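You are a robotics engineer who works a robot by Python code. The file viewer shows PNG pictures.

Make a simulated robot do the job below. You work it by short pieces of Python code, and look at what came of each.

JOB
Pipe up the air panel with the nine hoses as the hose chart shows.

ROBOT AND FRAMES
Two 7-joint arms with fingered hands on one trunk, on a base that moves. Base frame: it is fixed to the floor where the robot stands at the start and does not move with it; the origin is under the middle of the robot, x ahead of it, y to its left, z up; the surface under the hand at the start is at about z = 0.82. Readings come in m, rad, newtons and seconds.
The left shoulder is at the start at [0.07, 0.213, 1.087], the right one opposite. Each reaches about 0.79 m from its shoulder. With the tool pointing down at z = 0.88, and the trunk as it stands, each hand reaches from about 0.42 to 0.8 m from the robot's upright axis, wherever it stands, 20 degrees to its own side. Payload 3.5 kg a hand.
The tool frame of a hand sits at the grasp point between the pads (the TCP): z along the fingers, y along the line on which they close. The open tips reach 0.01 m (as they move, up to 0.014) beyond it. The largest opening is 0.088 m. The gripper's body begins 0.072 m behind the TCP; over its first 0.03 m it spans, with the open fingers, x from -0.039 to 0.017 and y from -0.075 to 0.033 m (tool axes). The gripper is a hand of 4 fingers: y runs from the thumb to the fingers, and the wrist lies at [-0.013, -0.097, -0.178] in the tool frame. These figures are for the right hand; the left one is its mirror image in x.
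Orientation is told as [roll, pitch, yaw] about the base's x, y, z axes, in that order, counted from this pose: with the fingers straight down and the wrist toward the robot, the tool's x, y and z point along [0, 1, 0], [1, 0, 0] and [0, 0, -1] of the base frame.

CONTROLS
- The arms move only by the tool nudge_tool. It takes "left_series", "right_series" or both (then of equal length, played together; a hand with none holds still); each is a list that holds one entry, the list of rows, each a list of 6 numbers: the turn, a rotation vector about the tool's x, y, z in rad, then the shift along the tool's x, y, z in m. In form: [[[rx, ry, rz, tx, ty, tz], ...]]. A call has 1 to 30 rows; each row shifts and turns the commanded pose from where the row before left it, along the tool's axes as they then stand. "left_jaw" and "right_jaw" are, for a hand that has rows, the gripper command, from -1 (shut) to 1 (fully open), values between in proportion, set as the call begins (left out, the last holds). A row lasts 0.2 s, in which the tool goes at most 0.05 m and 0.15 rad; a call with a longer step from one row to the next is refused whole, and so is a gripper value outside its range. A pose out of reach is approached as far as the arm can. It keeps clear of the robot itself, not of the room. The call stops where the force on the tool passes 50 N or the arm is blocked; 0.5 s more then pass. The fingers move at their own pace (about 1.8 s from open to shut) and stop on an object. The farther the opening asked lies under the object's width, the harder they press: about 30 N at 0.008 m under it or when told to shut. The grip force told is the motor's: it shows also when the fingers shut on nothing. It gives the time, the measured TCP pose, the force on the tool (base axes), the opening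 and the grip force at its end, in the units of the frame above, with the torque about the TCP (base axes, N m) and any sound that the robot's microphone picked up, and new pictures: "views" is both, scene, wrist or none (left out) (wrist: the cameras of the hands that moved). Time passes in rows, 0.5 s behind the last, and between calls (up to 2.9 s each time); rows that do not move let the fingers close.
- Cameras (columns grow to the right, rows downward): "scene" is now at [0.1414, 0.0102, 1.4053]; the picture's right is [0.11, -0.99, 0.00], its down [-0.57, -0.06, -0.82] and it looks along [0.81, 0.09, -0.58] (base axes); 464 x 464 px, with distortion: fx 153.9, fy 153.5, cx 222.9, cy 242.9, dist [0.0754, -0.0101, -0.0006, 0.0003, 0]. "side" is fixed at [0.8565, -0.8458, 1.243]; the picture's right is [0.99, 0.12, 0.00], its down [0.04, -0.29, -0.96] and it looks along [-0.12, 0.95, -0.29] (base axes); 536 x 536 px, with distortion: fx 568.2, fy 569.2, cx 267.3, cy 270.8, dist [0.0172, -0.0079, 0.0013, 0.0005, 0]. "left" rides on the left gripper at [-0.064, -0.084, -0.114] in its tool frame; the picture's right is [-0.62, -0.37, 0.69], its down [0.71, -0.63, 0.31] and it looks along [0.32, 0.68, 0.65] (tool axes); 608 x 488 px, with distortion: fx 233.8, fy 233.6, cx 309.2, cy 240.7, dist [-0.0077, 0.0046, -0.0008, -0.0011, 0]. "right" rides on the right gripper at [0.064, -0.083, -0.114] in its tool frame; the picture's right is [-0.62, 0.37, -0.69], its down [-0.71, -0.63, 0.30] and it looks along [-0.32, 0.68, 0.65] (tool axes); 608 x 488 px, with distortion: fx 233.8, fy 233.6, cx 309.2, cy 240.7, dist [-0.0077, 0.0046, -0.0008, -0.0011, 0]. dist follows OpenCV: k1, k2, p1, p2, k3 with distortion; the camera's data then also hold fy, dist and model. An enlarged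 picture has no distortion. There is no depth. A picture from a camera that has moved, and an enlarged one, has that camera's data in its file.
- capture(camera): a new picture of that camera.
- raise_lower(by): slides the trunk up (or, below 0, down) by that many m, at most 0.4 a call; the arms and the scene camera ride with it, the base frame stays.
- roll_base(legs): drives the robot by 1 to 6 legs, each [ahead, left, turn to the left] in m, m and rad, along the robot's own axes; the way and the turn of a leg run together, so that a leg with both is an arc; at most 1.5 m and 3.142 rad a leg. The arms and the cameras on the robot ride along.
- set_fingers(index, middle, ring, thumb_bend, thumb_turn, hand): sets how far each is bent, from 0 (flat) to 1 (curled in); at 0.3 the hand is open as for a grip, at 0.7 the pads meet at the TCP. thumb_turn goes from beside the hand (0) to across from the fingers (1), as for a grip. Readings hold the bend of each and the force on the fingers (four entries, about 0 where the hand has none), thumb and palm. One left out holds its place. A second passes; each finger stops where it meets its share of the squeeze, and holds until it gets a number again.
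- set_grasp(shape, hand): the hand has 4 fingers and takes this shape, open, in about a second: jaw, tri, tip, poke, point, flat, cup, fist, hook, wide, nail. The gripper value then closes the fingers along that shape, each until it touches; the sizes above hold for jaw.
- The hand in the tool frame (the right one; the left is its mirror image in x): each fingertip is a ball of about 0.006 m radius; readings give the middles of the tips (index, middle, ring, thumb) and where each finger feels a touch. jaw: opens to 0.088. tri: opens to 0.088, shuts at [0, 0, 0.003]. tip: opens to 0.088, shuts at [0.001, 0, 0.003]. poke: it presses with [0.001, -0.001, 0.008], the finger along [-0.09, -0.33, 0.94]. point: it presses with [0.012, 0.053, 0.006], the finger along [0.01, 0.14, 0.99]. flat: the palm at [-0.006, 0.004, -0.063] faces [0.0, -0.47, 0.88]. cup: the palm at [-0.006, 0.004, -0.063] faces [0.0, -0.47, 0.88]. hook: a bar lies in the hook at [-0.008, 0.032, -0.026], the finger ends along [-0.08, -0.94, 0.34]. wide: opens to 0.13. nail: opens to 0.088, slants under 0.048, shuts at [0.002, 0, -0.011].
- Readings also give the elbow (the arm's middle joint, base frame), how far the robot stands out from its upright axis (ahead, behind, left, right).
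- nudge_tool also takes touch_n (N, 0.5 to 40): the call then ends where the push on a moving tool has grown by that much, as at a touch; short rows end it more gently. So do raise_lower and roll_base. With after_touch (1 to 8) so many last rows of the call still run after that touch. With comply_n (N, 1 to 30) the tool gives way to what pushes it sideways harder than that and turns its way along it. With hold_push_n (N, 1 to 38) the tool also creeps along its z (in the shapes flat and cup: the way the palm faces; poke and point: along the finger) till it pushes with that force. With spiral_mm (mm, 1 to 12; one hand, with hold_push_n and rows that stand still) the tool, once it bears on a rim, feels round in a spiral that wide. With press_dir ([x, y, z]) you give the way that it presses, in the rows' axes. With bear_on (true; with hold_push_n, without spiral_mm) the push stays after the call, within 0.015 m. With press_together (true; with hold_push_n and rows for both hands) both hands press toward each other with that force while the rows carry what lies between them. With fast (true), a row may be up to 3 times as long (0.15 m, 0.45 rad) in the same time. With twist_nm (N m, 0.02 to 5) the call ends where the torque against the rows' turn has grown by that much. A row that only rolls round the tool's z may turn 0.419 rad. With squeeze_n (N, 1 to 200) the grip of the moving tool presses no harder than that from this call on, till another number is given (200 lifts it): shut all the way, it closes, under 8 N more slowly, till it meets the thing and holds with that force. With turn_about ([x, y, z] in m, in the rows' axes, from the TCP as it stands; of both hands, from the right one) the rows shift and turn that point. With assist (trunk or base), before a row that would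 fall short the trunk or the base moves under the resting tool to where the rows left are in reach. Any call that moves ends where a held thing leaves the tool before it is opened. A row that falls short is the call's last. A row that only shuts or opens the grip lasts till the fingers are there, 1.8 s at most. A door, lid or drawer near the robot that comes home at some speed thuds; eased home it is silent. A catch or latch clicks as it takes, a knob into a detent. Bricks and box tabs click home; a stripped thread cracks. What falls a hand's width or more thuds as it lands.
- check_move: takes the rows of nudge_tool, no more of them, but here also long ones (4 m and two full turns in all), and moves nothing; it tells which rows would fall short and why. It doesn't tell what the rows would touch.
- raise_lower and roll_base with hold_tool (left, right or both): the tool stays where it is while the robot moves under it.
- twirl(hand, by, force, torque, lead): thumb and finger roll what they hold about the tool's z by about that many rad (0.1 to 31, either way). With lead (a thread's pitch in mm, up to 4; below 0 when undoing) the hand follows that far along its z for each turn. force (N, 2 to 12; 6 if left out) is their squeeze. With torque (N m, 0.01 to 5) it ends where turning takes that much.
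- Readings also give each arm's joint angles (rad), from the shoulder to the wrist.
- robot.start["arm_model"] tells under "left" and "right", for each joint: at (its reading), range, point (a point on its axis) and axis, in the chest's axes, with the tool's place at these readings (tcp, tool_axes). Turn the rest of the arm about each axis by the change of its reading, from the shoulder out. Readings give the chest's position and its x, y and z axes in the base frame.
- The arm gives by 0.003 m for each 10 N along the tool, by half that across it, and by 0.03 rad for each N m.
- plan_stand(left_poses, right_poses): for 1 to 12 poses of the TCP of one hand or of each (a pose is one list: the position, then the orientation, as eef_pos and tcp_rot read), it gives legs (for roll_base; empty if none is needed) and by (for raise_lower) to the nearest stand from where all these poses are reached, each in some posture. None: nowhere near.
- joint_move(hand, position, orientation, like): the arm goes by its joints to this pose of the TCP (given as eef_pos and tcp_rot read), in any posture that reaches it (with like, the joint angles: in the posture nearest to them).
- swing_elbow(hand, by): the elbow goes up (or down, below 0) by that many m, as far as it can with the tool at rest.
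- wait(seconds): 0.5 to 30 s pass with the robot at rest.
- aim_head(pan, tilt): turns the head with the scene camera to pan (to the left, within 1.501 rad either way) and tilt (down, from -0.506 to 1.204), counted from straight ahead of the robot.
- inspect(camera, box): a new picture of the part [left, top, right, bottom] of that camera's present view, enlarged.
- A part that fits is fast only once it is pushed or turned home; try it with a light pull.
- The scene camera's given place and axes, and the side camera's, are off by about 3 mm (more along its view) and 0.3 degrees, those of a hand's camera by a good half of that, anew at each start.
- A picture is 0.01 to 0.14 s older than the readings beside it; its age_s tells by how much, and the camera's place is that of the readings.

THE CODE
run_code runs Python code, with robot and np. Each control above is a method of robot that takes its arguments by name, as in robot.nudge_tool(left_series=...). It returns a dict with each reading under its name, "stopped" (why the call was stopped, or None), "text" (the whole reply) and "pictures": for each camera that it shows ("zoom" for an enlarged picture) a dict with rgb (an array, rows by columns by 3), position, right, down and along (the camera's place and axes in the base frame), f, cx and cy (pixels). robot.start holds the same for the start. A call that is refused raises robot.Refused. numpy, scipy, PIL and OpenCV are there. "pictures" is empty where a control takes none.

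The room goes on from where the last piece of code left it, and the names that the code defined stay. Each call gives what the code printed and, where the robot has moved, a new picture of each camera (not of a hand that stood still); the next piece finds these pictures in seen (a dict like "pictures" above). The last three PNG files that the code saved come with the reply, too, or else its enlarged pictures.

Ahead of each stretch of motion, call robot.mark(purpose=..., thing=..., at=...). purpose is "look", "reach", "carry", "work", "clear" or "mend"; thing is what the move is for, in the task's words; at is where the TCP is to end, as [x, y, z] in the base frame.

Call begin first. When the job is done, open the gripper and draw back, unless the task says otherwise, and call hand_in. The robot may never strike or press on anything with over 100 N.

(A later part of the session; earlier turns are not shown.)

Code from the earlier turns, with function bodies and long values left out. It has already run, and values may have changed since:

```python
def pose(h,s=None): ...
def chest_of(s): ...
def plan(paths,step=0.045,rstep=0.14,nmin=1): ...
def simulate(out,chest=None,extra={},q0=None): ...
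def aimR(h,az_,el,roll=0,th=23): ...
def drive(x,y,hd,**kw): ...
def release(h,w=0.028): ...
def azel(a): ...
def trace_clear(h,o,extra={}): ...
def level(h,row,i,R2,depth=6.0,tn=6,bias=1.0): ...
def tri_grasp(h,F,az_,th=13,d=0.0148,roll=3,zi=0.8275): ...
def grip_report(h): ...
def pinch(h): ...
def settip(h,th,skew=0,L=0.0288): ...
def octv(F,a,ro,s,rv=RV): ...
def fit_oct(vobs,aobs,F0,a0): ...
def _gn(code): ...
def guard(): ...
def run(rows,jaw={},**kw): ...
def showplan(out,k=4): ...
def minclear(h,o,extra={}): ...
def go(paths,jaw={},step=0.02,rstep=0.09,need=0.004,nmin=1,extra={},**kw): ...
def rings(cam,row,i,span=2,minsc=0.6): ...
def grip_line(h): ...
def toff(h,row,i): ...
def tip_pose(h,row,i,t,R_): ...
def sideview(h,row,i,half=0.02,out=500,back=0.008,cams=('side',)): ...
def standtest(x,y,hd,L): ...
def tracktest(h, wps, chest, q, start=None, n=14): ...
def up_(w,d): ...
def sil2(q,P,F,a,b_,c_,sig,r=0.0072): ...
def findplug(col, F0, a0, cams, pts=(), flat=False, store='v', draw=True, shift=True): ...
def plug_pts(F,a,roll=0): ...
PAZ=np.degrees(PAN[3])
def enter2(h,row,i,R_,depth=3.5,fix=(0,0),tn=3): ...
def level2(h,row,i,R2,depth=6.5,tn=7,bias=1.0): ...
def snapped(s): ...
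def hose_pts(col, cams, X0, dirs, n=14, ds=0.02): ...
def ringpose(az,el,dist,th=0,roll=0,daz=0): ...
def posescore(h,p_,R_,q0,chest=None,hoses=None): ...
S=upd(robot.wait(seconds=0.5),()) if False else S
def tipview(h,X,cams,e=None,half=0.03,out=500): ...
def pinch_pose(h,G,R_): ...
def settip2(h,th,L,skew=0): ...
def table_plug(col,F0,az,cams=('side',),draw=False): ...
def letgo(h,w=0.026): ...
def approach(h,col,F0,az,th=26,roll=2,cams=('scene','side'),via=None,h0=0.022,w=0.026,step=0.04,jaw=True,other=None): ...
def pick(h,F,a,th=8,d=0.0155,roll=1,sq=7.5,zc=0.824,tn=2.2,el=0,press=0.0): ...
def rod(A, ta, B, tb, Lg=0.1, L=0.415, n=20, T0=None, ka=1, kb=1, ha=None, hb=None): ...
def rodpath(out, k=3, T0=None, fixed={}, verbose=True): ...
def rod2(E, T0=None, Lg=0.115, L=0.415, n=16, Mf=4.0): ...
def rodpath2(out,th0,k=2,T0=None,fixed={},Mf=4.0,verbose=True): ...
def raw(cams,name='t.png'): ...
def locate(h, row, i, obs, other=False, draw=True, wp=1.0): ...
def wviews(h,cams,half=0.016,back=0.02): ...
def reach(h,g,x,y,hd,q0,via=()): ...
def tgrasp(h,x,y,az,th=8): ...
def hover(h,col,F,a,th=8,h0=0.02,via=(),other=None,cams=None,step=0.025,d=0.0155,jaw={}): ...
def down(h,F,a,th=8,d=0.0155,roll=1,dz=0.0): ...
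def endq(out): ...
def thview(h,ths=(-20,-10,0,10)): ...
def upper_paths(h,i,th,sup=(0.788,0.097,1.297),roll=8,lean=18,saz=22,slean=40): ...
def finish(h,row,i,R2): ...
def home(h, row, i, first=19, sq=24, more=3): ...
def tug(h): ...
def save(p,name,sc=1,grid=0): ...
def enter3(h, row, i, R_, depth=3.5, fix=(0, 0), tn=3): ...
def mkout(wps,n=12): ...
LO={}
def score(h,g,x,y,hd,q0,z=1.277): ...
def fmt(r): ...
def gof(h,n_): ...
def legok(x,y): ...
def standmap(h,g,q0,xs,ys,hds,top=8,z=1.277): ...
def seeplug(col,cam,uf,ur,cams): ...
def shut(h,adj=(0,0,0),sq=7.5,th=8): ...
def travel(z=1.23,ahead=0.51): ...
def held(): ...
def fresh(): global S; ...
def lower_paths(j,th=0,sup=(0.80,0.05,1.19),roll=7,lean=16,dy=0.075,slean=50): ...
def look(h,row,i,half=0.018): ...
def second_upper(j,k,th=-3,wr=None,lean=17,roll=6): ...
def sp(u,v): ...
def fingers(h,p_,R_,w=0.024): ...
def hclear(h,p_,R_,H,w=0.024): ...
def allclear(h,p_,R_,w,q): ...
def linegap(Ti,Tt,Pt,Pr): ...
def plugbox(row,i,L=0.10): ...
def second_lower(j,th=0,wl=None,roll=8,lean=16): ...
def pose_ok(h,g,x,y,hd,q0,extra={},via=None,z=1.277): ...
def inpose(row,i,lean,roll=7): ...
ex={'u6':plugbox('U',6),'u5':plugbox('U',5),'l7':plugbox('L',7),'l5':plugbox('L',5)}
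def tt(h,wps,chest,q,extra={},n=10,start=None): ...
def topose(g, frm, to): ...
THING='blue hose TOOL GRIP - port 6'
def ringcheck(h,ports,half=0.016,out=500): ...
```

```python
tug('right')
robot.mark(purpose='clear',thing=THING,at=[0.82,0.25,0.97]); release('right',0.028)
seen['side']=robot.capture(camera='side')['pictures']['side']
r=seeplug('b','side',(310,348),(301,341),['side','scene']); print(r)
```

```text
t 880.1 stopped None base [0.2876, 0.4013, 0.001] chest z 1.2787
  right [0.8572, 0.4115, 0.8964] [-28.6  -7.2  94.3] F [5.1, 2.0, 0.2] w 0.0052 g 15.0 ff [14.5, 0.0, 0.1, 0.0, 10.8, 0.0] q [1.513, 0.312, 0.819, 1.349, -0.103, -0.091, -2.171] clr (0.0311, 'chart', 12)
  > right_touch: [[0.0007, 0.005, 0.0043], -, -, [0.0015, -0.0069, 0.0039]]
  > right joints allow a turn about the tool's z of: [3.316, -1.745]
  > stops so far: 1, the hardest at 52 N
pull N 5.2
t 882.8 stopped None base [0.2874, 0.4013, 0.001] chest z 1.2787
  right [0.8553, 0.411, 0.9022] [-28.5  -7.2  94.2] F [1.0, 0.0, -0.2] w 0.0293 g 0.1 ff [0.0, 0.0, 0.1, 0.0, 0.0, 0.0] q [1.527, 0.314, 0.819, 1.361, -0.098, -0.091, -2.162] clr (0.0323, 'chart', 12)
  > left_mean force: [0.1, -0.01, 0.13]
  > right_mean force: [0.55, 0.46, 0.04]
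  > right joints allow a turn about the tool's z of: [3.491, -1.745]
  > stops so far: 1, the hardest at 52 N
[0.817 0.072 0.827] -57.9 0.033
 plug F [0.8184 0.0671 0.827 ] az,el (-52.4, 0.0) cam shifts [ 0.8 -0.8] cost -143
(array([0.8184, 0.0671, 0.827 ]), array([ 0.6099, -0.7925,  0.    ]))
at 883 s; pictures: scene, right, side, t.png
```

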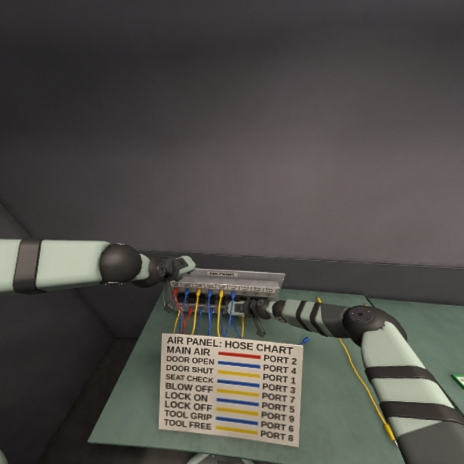

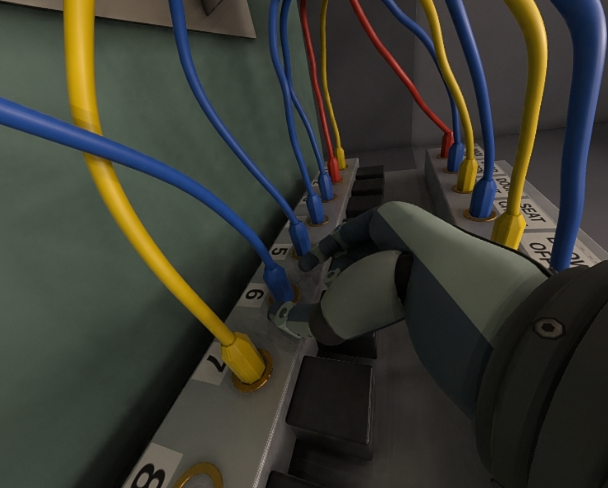

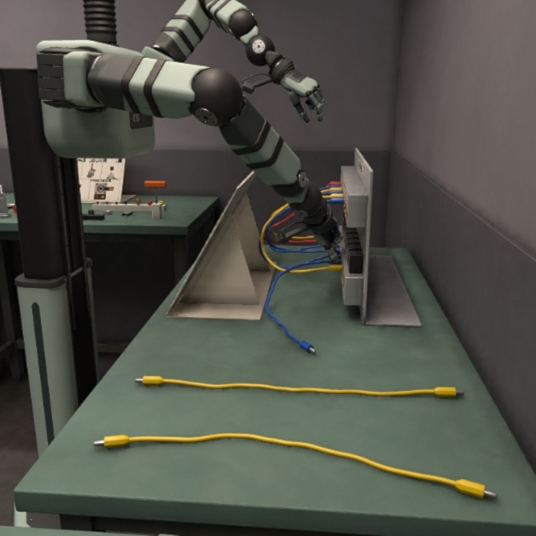

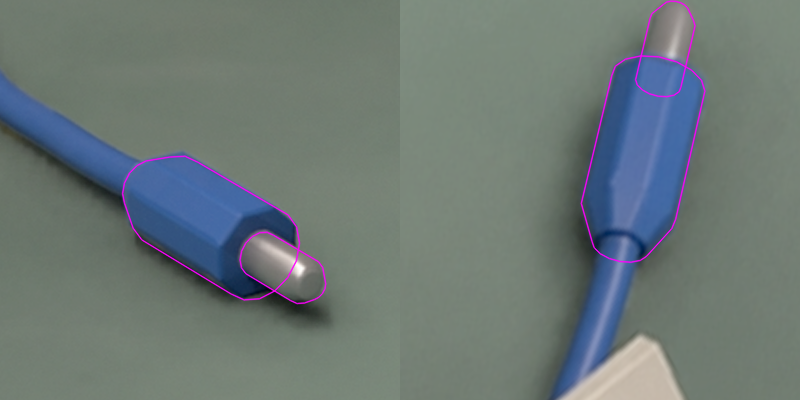

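```python
F,a=r; pr,Rr=pose('right'); ex['l6']=plugbox('L',6,0.04)
via=[(pr+[-0.012,-0.002,0.018],Rr),(np.array([0.831,0.385,0.932]),aimR('right',0,0,8,21)),(np.array([0.825,0.33,0.955]),aimR('right',-3,0,8,19)),(np.array([0.817,0.19,0.95]),aimR('right',-25,0,4,12))]
g=tgrasp('right',F[0],F[1],azel(a)[0])
tt('right',via+[up_(g,0.06),g],chest_of(S),np.array(S['right_joint angles']),ex)
rows,out=plan({'right':via+[up_(g,0.06),up_(g,0.02)]},step=0.02,rstep=0.12); trace_clear('right',out['right'],ex); print((out['right'][0][:8]).round(3))
```

```text
right [12so25 x-2l6_30 e0 m0.72] [23so25 x3u6_23 e0 m0.76] [28up23 x2u6_23 e0 m0.84] [26up23 x55u6_24 e0 m0.80] [35up23 x149l7_28 e0 m0.81] [31ta28 x231l7_24 e0 m0.93] [ 1.49  0.91  0.69  1.43 -0.04  0.02 -1.68]
right 8so25 12so25 7u621 4u621 7u623 2u623 8u623 22u624 29up25 30up25 30up23 30up23 29up23 28up23 27up23 27up23 29up23 38up23 51up23 67up23 79pl29 89pl29 98pl29 105pl28 100ta28 89ta28 72ta28 58ta28 51ta28
[[0.855 0.411 0.902]
 [0.851 0.411 0.908]
 [0.845 0.41  0.918]
 [0.838 0.405 0.925]
 [0.834 0.395 0.928]
 [0.831 0.383 0.933]
 [0.828 0.368 0.941]
 [0.827 0.35  0.95 ]]
at 883 s; pictures: none, as the robot has not moved
```

```python
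via=[(pr+[-0.012,-0.003,0.014],Rr),(np.array([0.833,0.382,0.922]),aimR('right',0,0,9,22)),(np.array([0.826,0.32,0.937]),aimR('right',-3,0,8,19)),(np.array([0.817,0.19,0.94]),aimR('right',-25,0,4,12))]
rows,out=plan({'right':via+[up_(g,0.06),up_(g,0.02)]},step=0.02,rstep=0.12); trace_clear('right',out['right'],ex)
F2,a2=hover('right','b',F,a,via=via,step=0.02); print(((F2-F)*1000).round(1))
```

```text
right 8so25 13so25 10u621 11u621 14u623 14u623 24u623 30up23 30up23 30up23 30up23 29up23 28up23 28up23 27up23 28up23 36up23 49up23 65up23 78pl29 88pl29 97lo28 104lo28 99ta28 90ta28 73ta28 58ta28 51ta28
t 889.2 stopped None base [0.2874, 0.4013, 0.001] chest z 1.2753
  right [0.8061, 0.0777, 0.8459] [-8.1 -0.8 37.9] F [0.2, -0.2, 0.3] w 0.0293 g 0.1 ff [0.0, 0.0, 0.0, 0.1, 0.0, 0.0] q [1.583, 0.948, 0.654, 1.52, -0.003, 0.035, -1.686] clr (0.1526, 'chart', 16)
  > right joints allow a turn about the tool's z of: [2.618, -3.491]
  > stops so far: 1, the hardest at 52 N
  off plan mm [-2.6 -2.  -5.1] deg 0.4
 plug F [0.8168 0.0647 0.8284] az,el (-54.6, 0.9) cam shifts [ 0.8 -0.2] cost -152
[-1.6 -2.4  1.4]
at 889 s; pictures: scene, right, side, t.png
```

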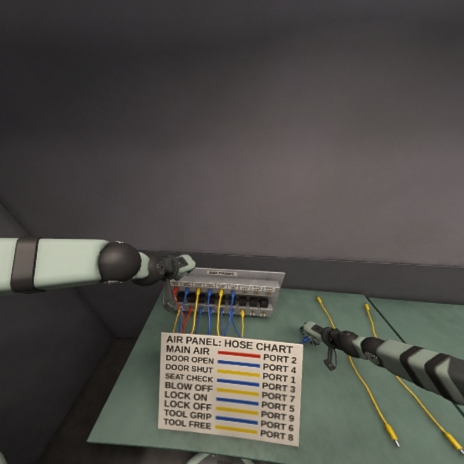

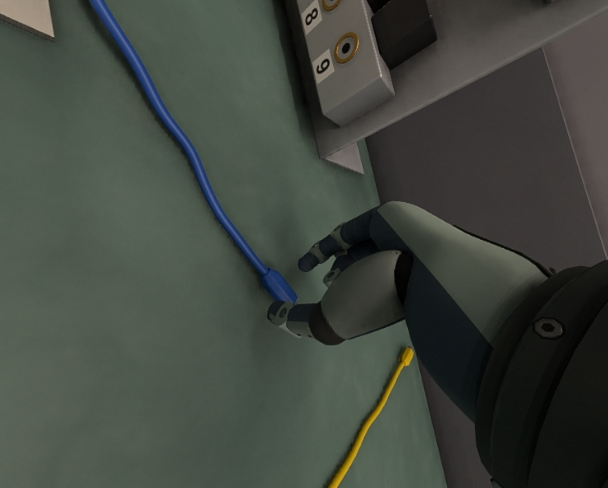

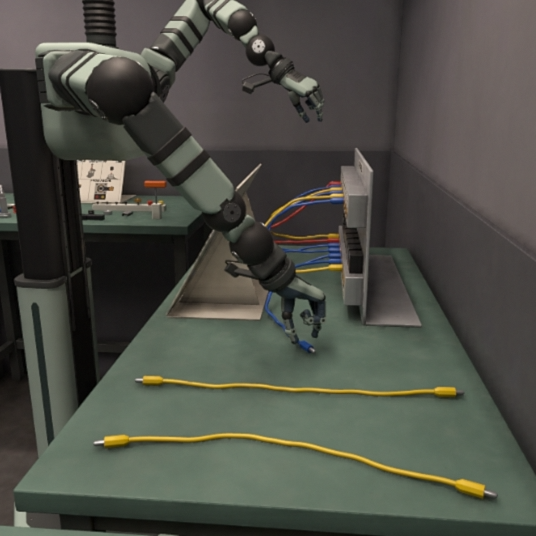

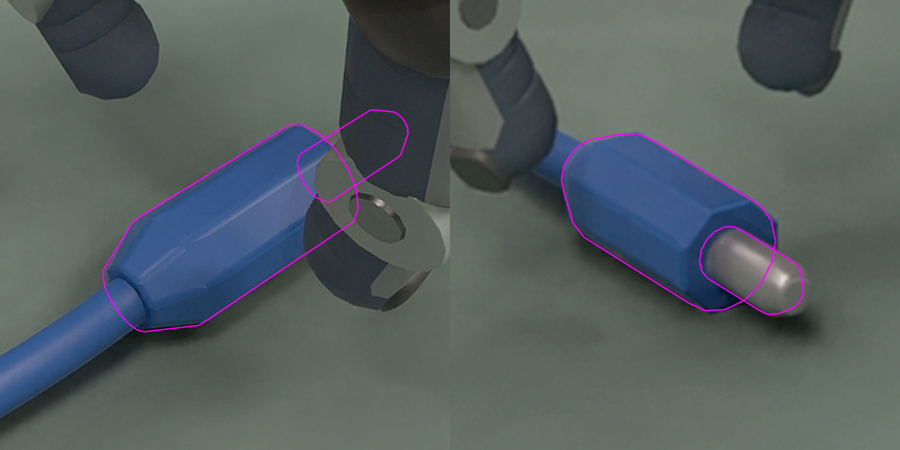

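```python
F,a=F2,a2; F[2]=0.8275; down('right',F,a,d=0.0155)
```

```text
t 891.3 stopped stopped in row 7 (right hand): the force on the tool changed by as much as was asked; the commanded pose now lies on the row's line, as far along as the tool got base [0.2874, 0.4013, 0.001] chest z 1.2753
  right [0.8079, 0.078, 0.8302] [-7.7 -0.7 35.3] F [0.1, 0.3, 0.8] w 0.0292 g 0.0 ff [0.0, 0.0, 0.1, 0.0, 0.1, 0.0] q [1.525, 0.915, 0.667, 1.482, -0.033, 0.063, -1.639] clr (0.15, 'table', 16)
  > right joints allow a turn about the tool's z of: [2.443, -1.92]
  > stops so far: 1, the hardest at 52 N
  > stopped in row 7 (right hand): the force on the tool changed by as much as was asked; the commanded pose now lies on the row's line, as far along as the tool got
  off plan mm [ 0.3  0.3 -0. ] deg 0.4
  tips z [0.8282 0.8261] axis z 0.8272 fk-read [-0.9  0.4  2.5]
at 891 s; pictures: scene, right, side, t.png
```

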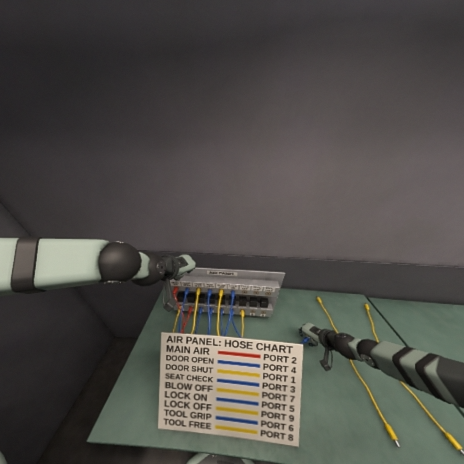

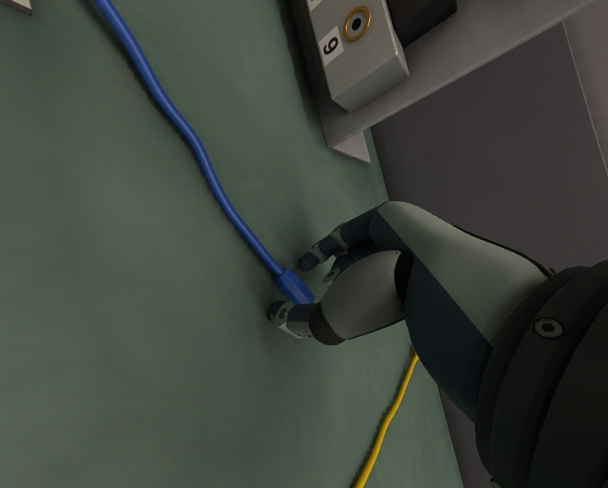

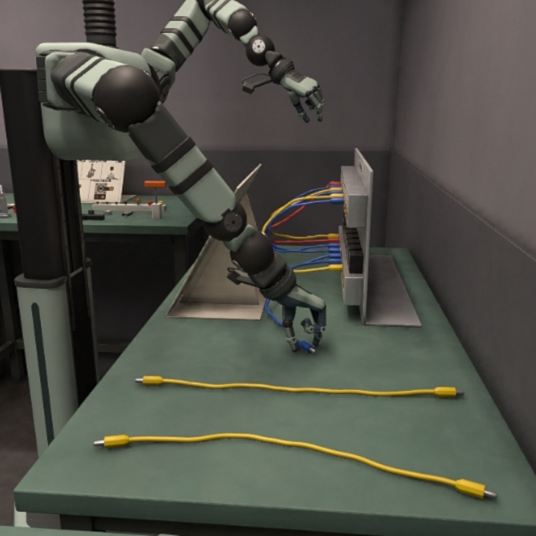

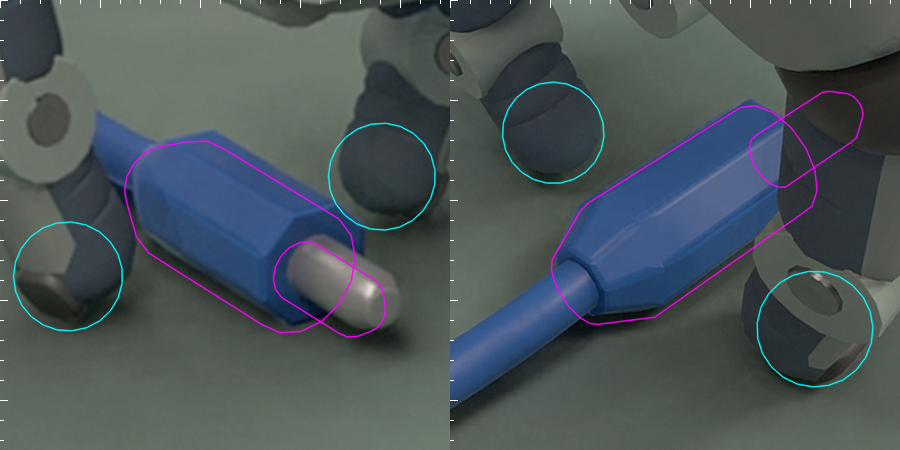

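```python
shut('right',adj=(0.5,0,-0.3))
```

```text
t 894.2 stopped None base [0.2874, 0.4013, 0.001] chest z 1.2753
  right [0.8076, 0.0778, 0.8329] [-7.7 -0.8 35.2] F [-0.3, 1.0, 0.3] w 0.0074 g 7.5 ff [7.6, 0.0, 0.0, 0.0, 7.4, 0.1] q [1.532, 0.918, 0.665, 1.487, -0.03, 0.065, -1.641] clr (0.1504, 'chart', 16)
  > left_mean force: [0.01, -0.12, 0.11]
  > right_mean force: [-0.04, 0.07, 0.16]
  > right_touch: [[0.0006, 0.0067, 0.0041], -, -, [-0.0011, -0.007, 0.0033]]
  > right joints allow a turn about the tool's z of: [2.443, -1.92]
  > stops so far: 1, the hardest at 52 N
 tips [[1.7, 10.3, 4.0], [-7.6, -1.8, -48.9], [-0.4, -11.5, 2.3]] touch [[0.6, 6.7, 4.1], None, [-1.1, -7.0, 3.3]]
  tips z [0.8289 0.8305]
at 894 s; pictures: scene, right, side, t.png
```

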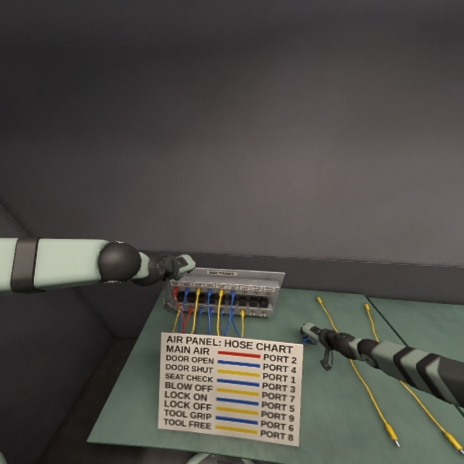

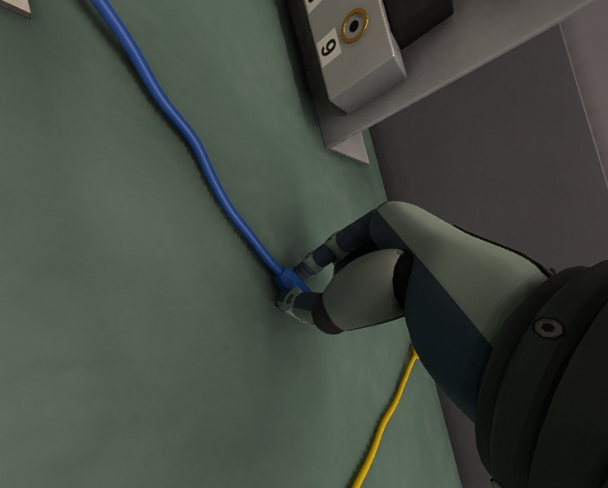

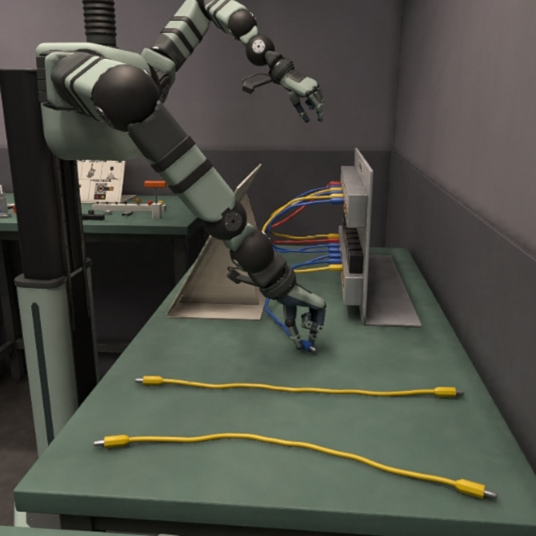

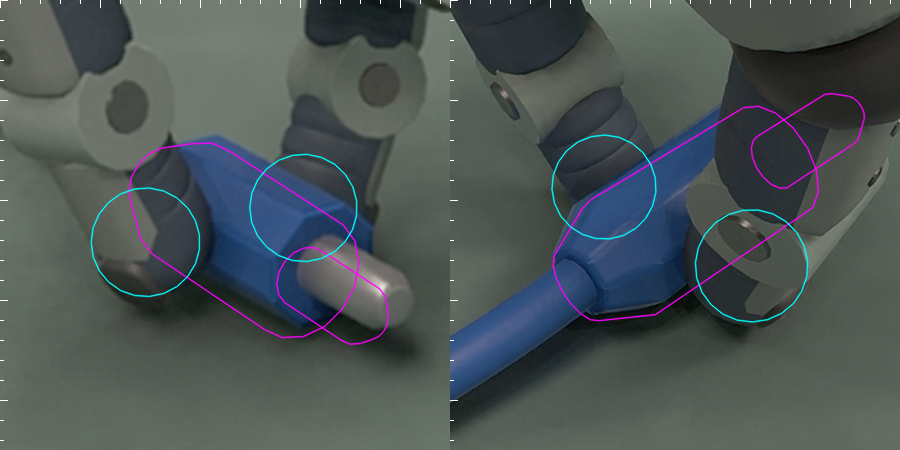

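```python
pr,Rr=pose('right'); settip2('right',-3,0.030); RU=aimR('right',PAZ+2,0,7,18); gU8=tip_pose('right','U',8,(-8,0,-1),RU)
W=[(pr+[0.002,0.006,0.05],aimR('right',-50,0,2,11)),(np.array([0.817,0.16,0.985]),aimR('right',-30,0,5,20)),(np.array([0.823,0.265,1.03]),aimR('right',-7,0,7,19)),gU8]
rows,out=plan({'right':W},step=0.02,rstep=0.08); simulate(out); trace_clear('right',out['right'],ex)
res,T0,th=rodpath2(out,(0,8),k=4,fixed={'left':('L',6)})
```

```text
sim right n 23 err 0.0001 clear (0.017, 'up', 25) limit margin 0.63 q [ 1.91  0.6   0.78  1.61  0.12 -0.41 -2.03]
 arm-arm 0.225
right 34ta28 40ta28 53ta28 71ta28 88ta28 100lo28 95ch19 88ch19 77up29 62up29 50up29 42up29 37up29 36up29 34up25 32up25 31up25 30ch19 30up25 28up25 25up25 21up25 18up25 17up25
0 r (-55.0, 11.9) th -4 ky 3 kp 3| mid [0.735 0.279 0.807] xmin 0.735 zmin 0.799 clear -0.021 table
4 r (-50.4, 22.6) th -11 ky 2 kp 3| mid [0.732 0.275 0.822] xmin 0.732 zmin 0.821 clear 0.001 table
8 r (-41.5, 37.7) th -22 ky 0 kp 3| mid [0.725 0.279 0.835] xmin 0.725 zmin 0.835 clear 0.015 table
12 r (-31.9, 44.2) th -25 ky -3 kp 3| mid [0.715 0.288 0.846] xmin 0.715 zmin 0.842 clear 0.022 table
16 r (-20.6, 43.8) th -25 ky -5 kp 2| mid [0.702 0.302 0.86 ] xmin 0.702 zmin 0.848 clear 0.018 g1
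20 r (-8.9, 43.0) th -25 ky -7 kp 0| mid [0.695 0.317 0.865] xmin 0.695 zmin 0.847 clear 0.020 g1
23 r (-2.7, 42.4) th -25 ky -7 kp -1| mid [0.696 0.322 0.863] xmin 0.696 zmin 0.843 clear 0.023 table
at 894 s; pictures: none, as the robot has not moved
```

```python
robot.mark(purpose='carry',thing=THING,at=gU8[0].tolist())
go({'right':W},step=0.02,rstep=0.08); grip_report('right'); look('right','U',8)
```

```text
t 899.3 stopped None base [0.2874, 0.4013, 0.001] chest z 1.2748
  right [0.8342, 0.3129, 1.0229] [-18.   -7.   93.7] F [0.6, -0.6, 0.3] w 0.0077 g 6.9 ff [7.8, 0.1, 0.0, 0.0, 8.1, 0.1] q [1.93, 0.609, 0.766, 1.632, 0.099, -0.4, -2.021] clr (0.09, 'plate', 16)
  > right_touch: [[0.0005, 0.0068, 0.0041], -, -, [0.002, -0.0078, 0.0031]]
  > right joints allow a turn about the tool's z of: [5.585, -1.92]
  > stops so far: 1, the hardest at 52 N
  off plan mm [-0.9  1.6 -0.1] deg 0.1
 tips [[1.7, 10.3, 4.0], [-7.6, -1.8, -48.9], [0.4, -11.0, 1.8]] touch [[0.5, 6.8, 4.1], None, [2.0, -7.8, 3.1]]
at 899 s; pictures: scene, right, side, a.png, w.png
```

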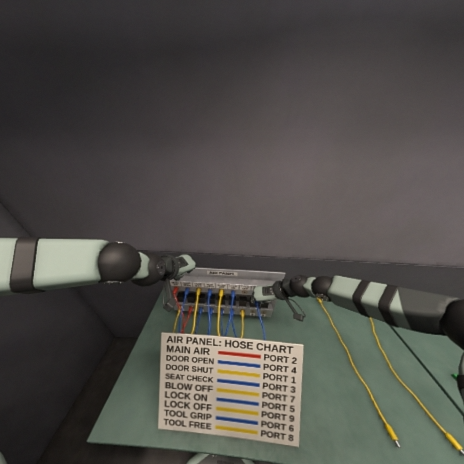

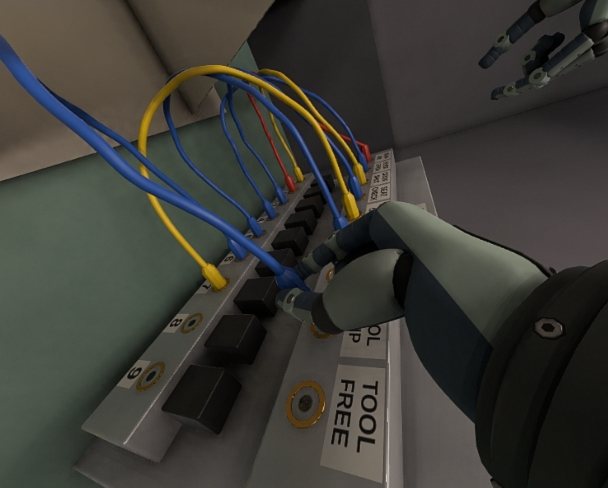

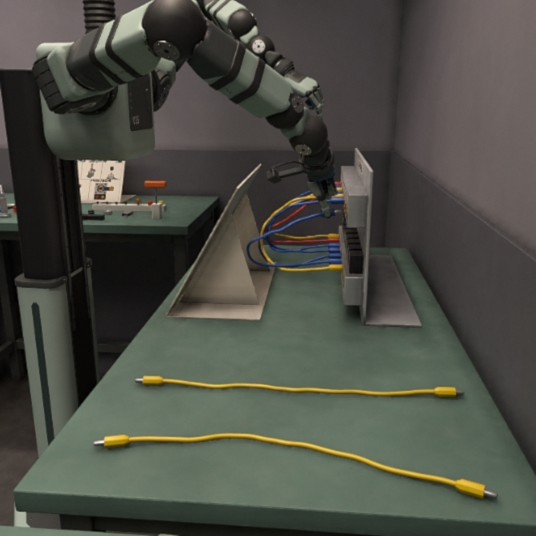

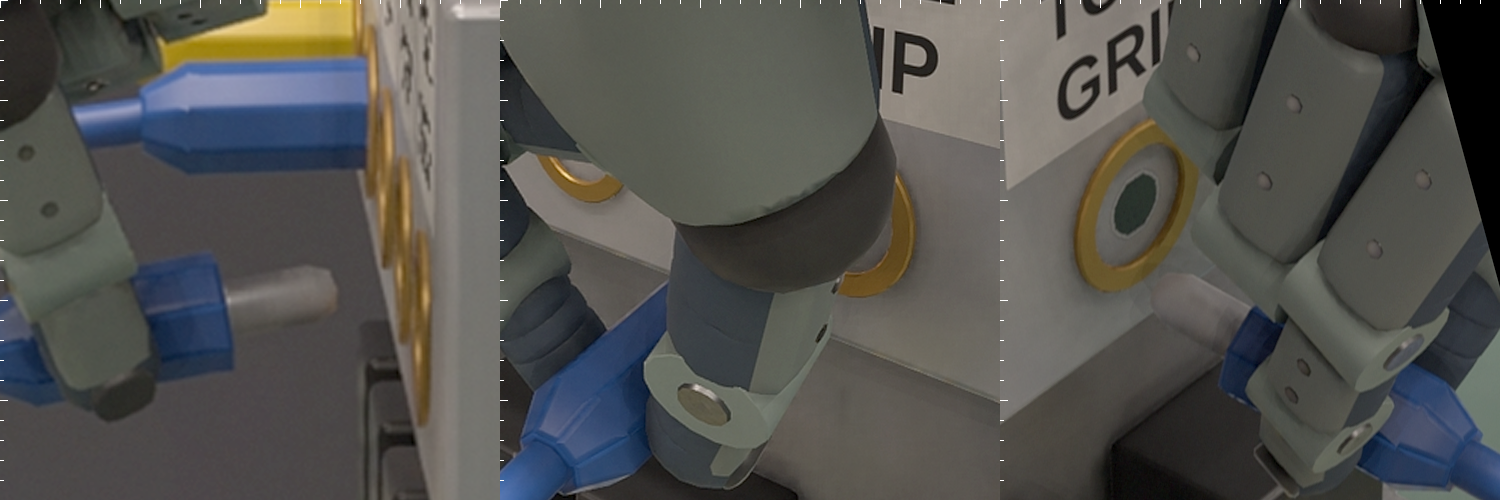

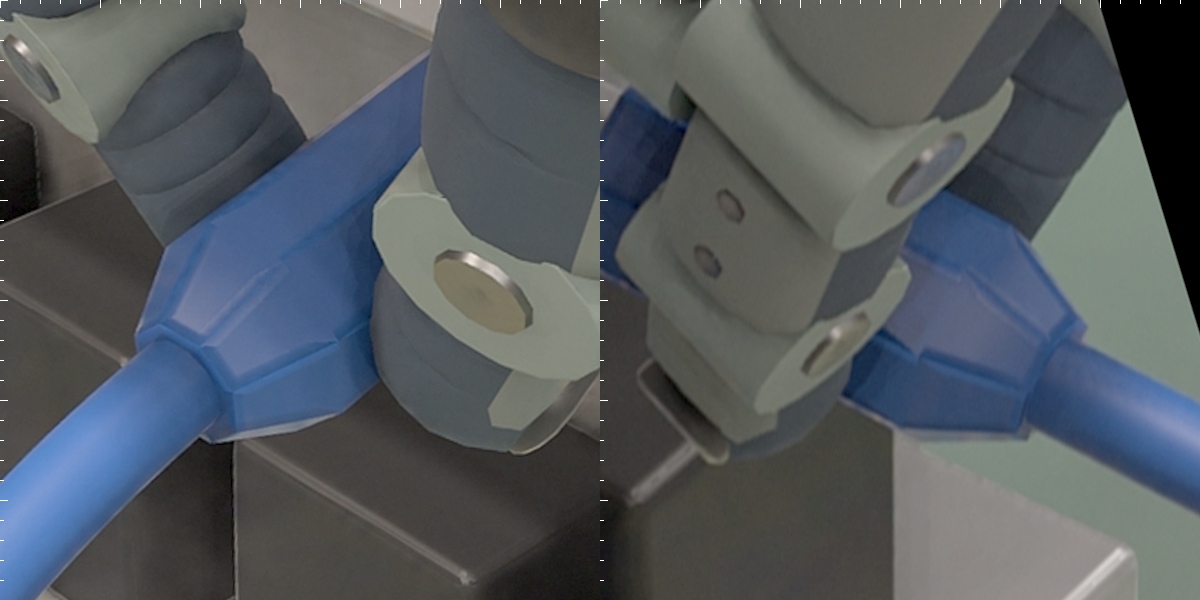

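```python
d=locate('right','U',8,[('side',(338,290),0.014),('side',(223,310),0),('side',((137,267),(212,254)),'dir'),('side',((40,404),(232,369)),'dir'),('left',(156,287),0.014),('w_right',(180,380),-0.0298),('w_right',((168,243),(428,52)),'dir'),('w_left',(455,378),-0.0298)],other=True)
```

```text
rings right U9(0.0,-1.2|0.85) L6(-2.0,0.6|0.65) L8(-0.2,0.0|0.77) L9(0.2,0.0|0.77)
 rings left U6(0.2,-1.0|0.64) U7(-0.2,-1.6|0.80) U8(0.0,-1.8|0.76) L8(-0.2,-2.4|0.76) L9(-0.4,-2.4|0.74)
right F_tool [-15.5   1.1   6. ] tip_tool [-29.3   2.1   8.3] theta 9.3  skew 4.2
  chi 2.3 hand offset [-0.   0.1  1. ] grip centre behind front 17.0 tip sd [0.2 0.5 0.3]
tip to port (in, left, up) mm [-7.4  5.  -6. ] plug yaw 5.1 pitch 9.2
at 899 s; pictures: t.png
```

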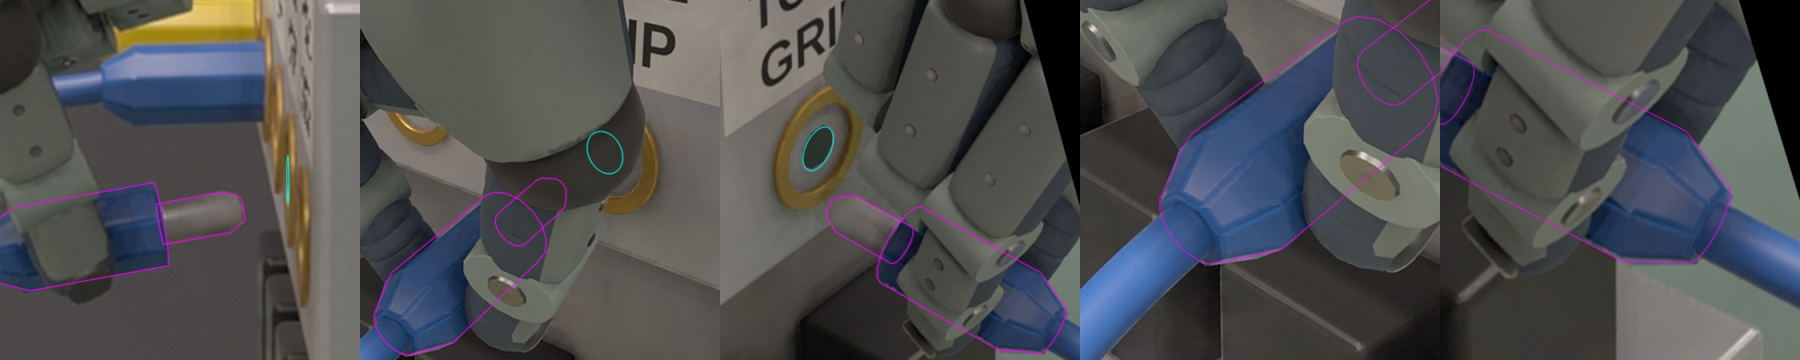

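```python
s=enter3('right','U',8,aimR('right',PAZ-1,0,7,21)); sideview('right','U',8,cams=('side','left'),back=0.012,half=0.025)
```

```text
tip to port (in, left, up) mm [-7.4  5.  -6. ] plug yaw 5.1 pitch 9.2
t 901.4 stopped None base [0.2874, 0.4013, 0.001] chest z 1.2748
  right [0.8457, 0.3099, 1.0279] [-21.   -6.8  91. ] F [-1.0, 0.3, -0.6] w 0.0073 g 7.7 ff [7.7, 0.0, 0.1, 0.0, 7.6, 0.1] q [1.939, 0.618, 0.766, 1.648, 0.091, -0.323, -2.018] clr (0.0942, 'plate', 16)
  > right_touch: [[0.0006, 0.0071, 0.0043], -, -, [0.0008, -0.0072, 0.0037]]
  > right joints allow a turn about the tool's z of: [1.745, -1.92]
  > stops so far: 1, the hardest at 52 N
tip to port (in, left, up) mm [3.7 0.1 0.3] plug yaw 2.1 pitch 12.0
 tips [[1.7, 10.3, 4.0], [-7.6, -1.8, -48.9], [1.2, -11.2, 3.2]] touch [[0.6, 7.1, 4.3], None, [0.8, -7.2, 3.7]]
at 901 s; pictures: scene, right, side, t.png
```

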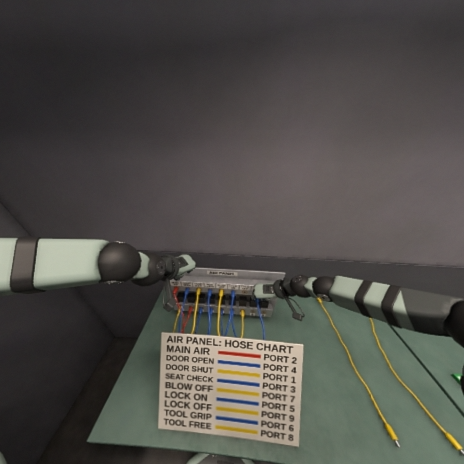

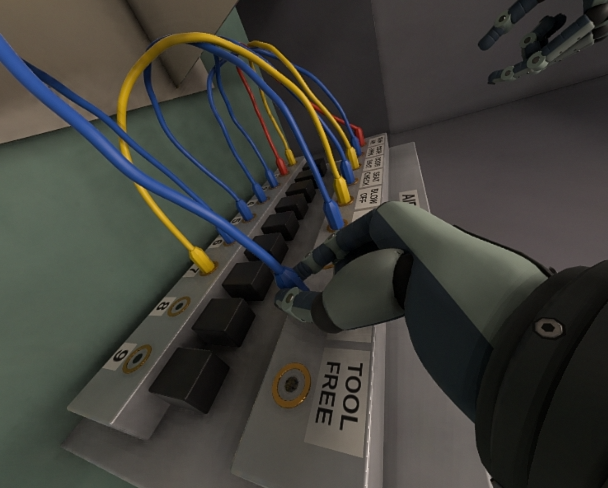

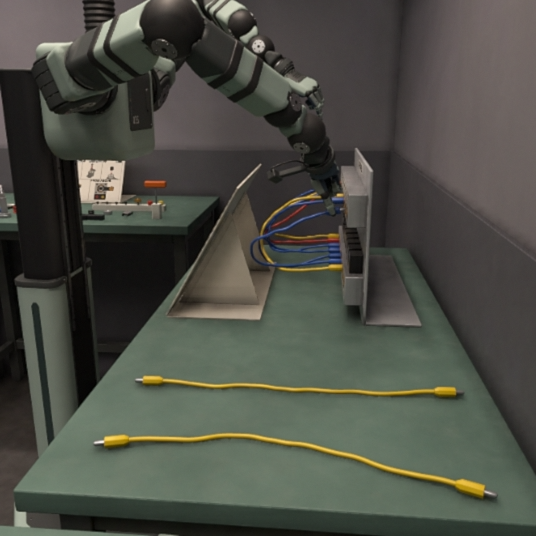

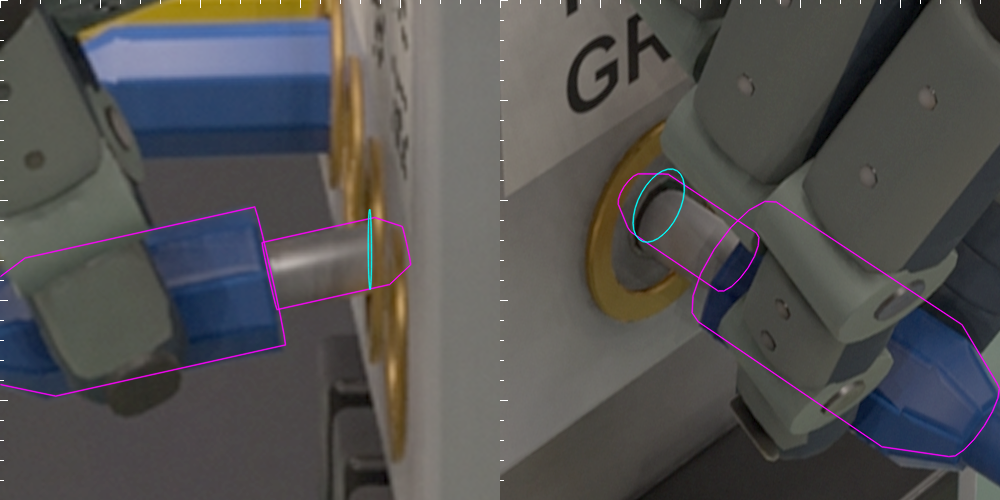

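```python
ok=finish('right','U',8,aimR('right',PAZ+1.5,0,6,31))
```

```text
t 902.9 stopped None base [0.2874, 0.4013, 0.001] chest z 1.276
  right [0.8483, 0.3101, 1.0328] [-31.   -6.2  93.1] F [-2.7, -0.1, -1.3] w 0.0073 g 7.5 ff [7.7, 0.1, 0.0, 0.0, 7.5, 0.0] q [1.939, 0.672, 0.766, 1.752, 0.044, -0.161, -2.173] clr (0.102, 'chart', 16)
  > right_touch: [[0.0012, 0.0056, 0.0037], -, -, [0.0022, -0.007, 0.0034]]
  > right joints allow a turn about the tool's z of: [2.793, -1.745]
  > stops so far: 1, the hardest at 52 N
tip to port (in, left, up) mm [ 7.5 -0.9 -1.1] plug yaw 0.0 pitch -0.0
t 906.0 stopped None base [0.2873, 0.4013, 0.001] chest z 1.2755
  right [0.8592, 0.3103, 1.0341] [-30.7  -6.2  93.7] F [-15.7, 0.7, -0.9] w 0.0064 g 23.8 ff [25.9, 0.0, 0.0, 0.1, 25.2, 0.0] q [1.92, 0.637, 0.77, 1.669, 0.035, -0.218, -2.159] clr (0.1009, 'plate', 16)
  > right_touch: [[0.0011, 0.0069, 0.0033], -, -, [0.0027, -0.0064, 0.0013]]
  > right joints allow a turn about the tool's z of: [2.967, -1.92]
  > heard: snap
  > stops so far: 1, the hardest at 52 N
 tips [[1.1, 9.4, 3.2], [-7.6, -1.8, -48.9], [2.8, -9.1, 1.5]] touch [[1.1, 6.9, 3.3], None, [2.7, -6.4, 1.3]]
SNAP
at 906 s; pictures: scene, right, side, t.png
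```

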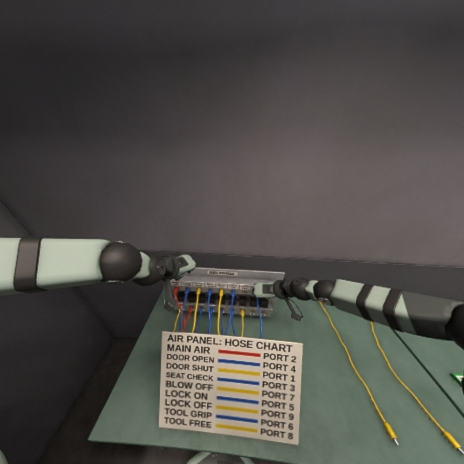

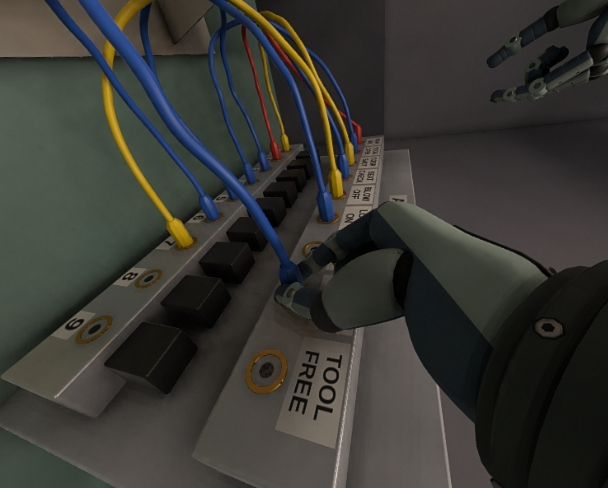

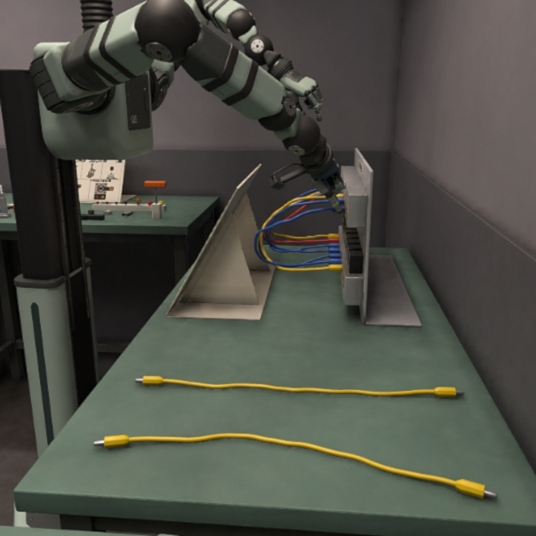

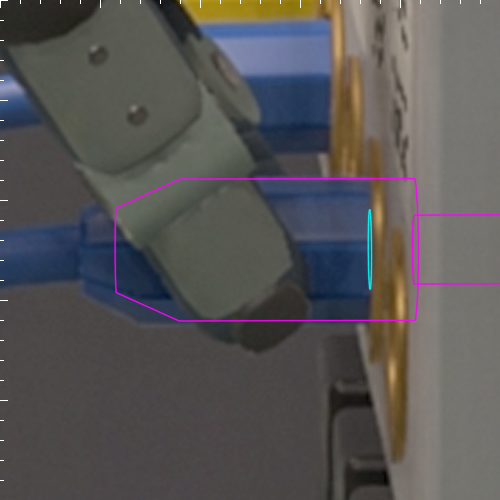

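```python
tug('right')
robot.mark(purpose='clear',thing=THING,at=[0.82,0.1,1.08]); release('right',0.028)
qr=np.array(S['right_joint angles'])
for n_ in ('Y4f','Y5f'):
    print(n_); g=gof('right',n_)
    for x,y,hd in ([(0.385,0.11,20),(0.385,0.15,15),(0.39,0.18,15),(0.40,0.2,10),(0.385,0.12,10)] if n_=='Y4f' else [(0.40,0.0,0),(0.40,0.0,10),(0.40,0.0,20),(0.40,0.0,-10),(0.38,-0.02,0),(0.38,-0.02,10),(0.36,-0.04,10),(0.36,-0.04,20),(0.34,-0.06,20),(0.41,0.01,5)]):
        print('  ',(x,y,hd),legok(x,y),pose_ok('right',g,x,y,hd,qr))
```

```text
t 907.4 stopped None base [0.2876, 0.4013, 0.001] chest z 1.2744
  right [0.8561, 0.3098, 1.0321] [-31.2  -6.1  92.9] F [5.4, 0.4, -1.5] w 0.0067 g 14.9 ff [15.1, 0.0, 0.0, 0.0, 15.3, 0.0] q [1.941, 0.663, 0.759, 1.737, 0.031, -0.161, -2.166] clr (0.1039, 'chart', 16)
  > right_touch: [[0.001, 0.0074, 0.0039], -, -, [-0.0002, -0.0055, 0.0023]]
  > right joints allow a turn about the tool's z of: [2.793, -1.745]
  > stops so far: 1, the hardest at 52 N
pull N 5.4
t 909.3 stopped None base [0.2874, 0.4013, 0.001] chest z 1.2752
  right [0.8545, 0.3098, 1.0336] [-31.3  -6.1  92.8] F [0.0, 0.5, -0.2] w 0.0273 g 0.1 ff [0.0, 0.0, 0.0, 0.0, 0.0, 0.1] q [1.937, 0.661, 0.759, 1.731, 0.031, -0.164, -2.164] clr (0.1037, 'chart', 16)
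  > left_mean force: [-0.16, -0.1, 0.03]
  > right_mean force: [0.96, 0.21, -0.46]
  > right joints allow a turn about the tool's z of: [2.793, -1.745]
  > stops so far: 1, the hardest at 52 N
Y4f
   (0.385, 0.11, 20) True e0 c67wa17 x9000--0 m0.71
   (0.385, 0.15, 15) True e0 c68wa17 x9000--0 m0.37
   (0.39, 0.18, 15) True e0 c68wa17 x9000--0 m0.26
   (0.4, 0.2, 10) True e8 c75wa17 x9000--0 m0.29
   (0.385, 0.12, 10) True e4 c72wa17 x9000--0 m0.24
Y5f
   (0.4, 0.0, 0) True e0 c103wa17 x9000--0 m0.39
   (0.4, 0.0, 10) True e0 c103wa17 x9000--0 m0.79
   (0.4, 0.0, 20) True e0 c103wa17 x9000--0 m0.97
   (0.4, 0.0, -10) True e35 c130wa17 x9000--0 m0.29
   (0.38, -0.02, 0) True e8 c110wa17 x9000--0 m0.28
   (0.38, -0.02, 10) True e0 c103wa17 x9000--0 m0.66
   (0.36, -0.04, 10) True e0 c103wa17 x9000--0 m0.46
   (0.36, -0.04, 20) True e0 c103wa17 x9000--0 m0.78
   (0.34, -0.06, 20) True e0 c103wa17 x9000--0 m0.63
   (0.41, 0.01, 5) True e0 c103wa17 x9000--0 m0.71
at 909 s; pictures: scene, right, side
```

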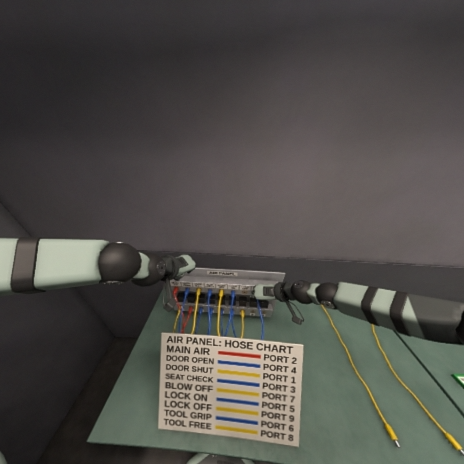

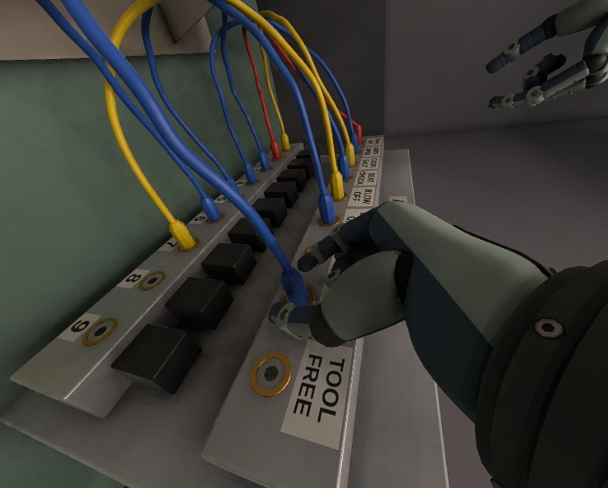

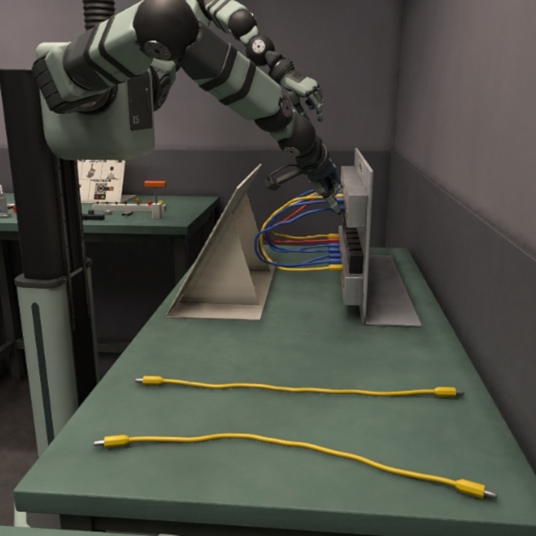

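```python
ST=(0.385,0.107,20); b=S['robot x, y, heading']; b0=(b[0],b[1],np.degrees(b[2])); gP=gof('right','Y4f')
pr,Rr=pose('right'); wpark=topose(up_(gP,0.16),b0,ST); print(wpark[0])
ex['u8']=plugbox('U',8)
W1=[(pr+[-0.012,0,0.026],Rr),(np.array([0.828,0.25,1.07]),aimR('right',-4,0,6,24)),(np.array([0.824,0.12,1.035]),aimR('right',-12,0,3,14)),wpark]
rows,out=plan({'right':W1},step=0.025,rstep=0.1); simulate(out); trace_clear('right',out['right'],ex)
go({'right':W1},step=0.025,rstep=0.1,need=0.003)
THING='yellow hose TOOL FREE - port 8'
robot.mark(purpose='reach',thing=THING,at=gP[0].tolist())
drive(*ST); fresh()
r=table_plug('y',LO['Y4f'][0],3,cams=('right','side'),draw=True)
```

```text
[0.8302 0.0266 0.99  ]
 sim right n 19 err 0.0001 clear (0.007, 'up', 25) limit margin 0.68 q [ 1.96  0.94  0.54  1.25  0.24 -0.8  -2.13]
 arm-arm 0.211
right 7up25 12up25 25up25 34up25 40up25 44up25 44up25 43up25 40up25 42up25 42up29 49up29 60up29 74up29 90up29 105pl29 118pl29 131pl29 140pl29 145pl29
t 914.1 stopped None base [0.2874, 0.4013, 0.001] chest z 1.2747
  right [0.8268, 0.0268, 0.989] [-7.7 -1.1 73.4] F [-0.2, -0.4, 0.0] w 0.0278 g 0.1 ff [0.1, 0.0, 0.0, 0.0, 0.0, 0.0] q [1.984, 0.935, 0.496, 1.272, 0.202, -0.798, -2.117] clr (0.257, 'chart', 13)
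  > right joints allow a turn about the tool's z of: [3.665, -2.618]
  > stops so far: 1, the hardest at 52 N
  off plan mm [-3.4  0.2 -1. ] deg 0.7
t 916.9 stopped None base [0.3839, 0.1098, 0.343] chest z 1.2752
  left [0.7942, 0.4452, 1.2008] [ 28.2  -4.2 -19.6] F [0.7, -0.1, 0.2] w 0.0275 g 0.0 ff [0.0, 0.0, 0.0, 0.0, 0.0, 0.0] q [2.698, 0.635, 0.71, 2.236, 0.75, 0.192, -0.951] clr (0.2305, 'chart', 16)
  right [1.0183, -0.0602, 0.9876] [-7.8 -1.1 93.2] F [0.8, -0.1, -1.5] w 0.0278 g 0.0 ff [0.1, 0.0, 0.1, 0.0, 0.0, 0.0] q [1.984, 0.937, 0.496, 1.274, 0.202, -0.798, -2.117] clr (0.0787, 'wall', 16)
  > stops so far: 1, the hardest at 52 N
settled by [[1.2, 0.1, -1.5], [0.9, -1.4, -0.3]]
 plug F [ 1.0391 -0.0606  0.827 ] az,el (4.0, 0.0) cam shifts [-0.6 -0.7] cost -179
at 917 s; pictures: scene, right, left, side, t.png
```

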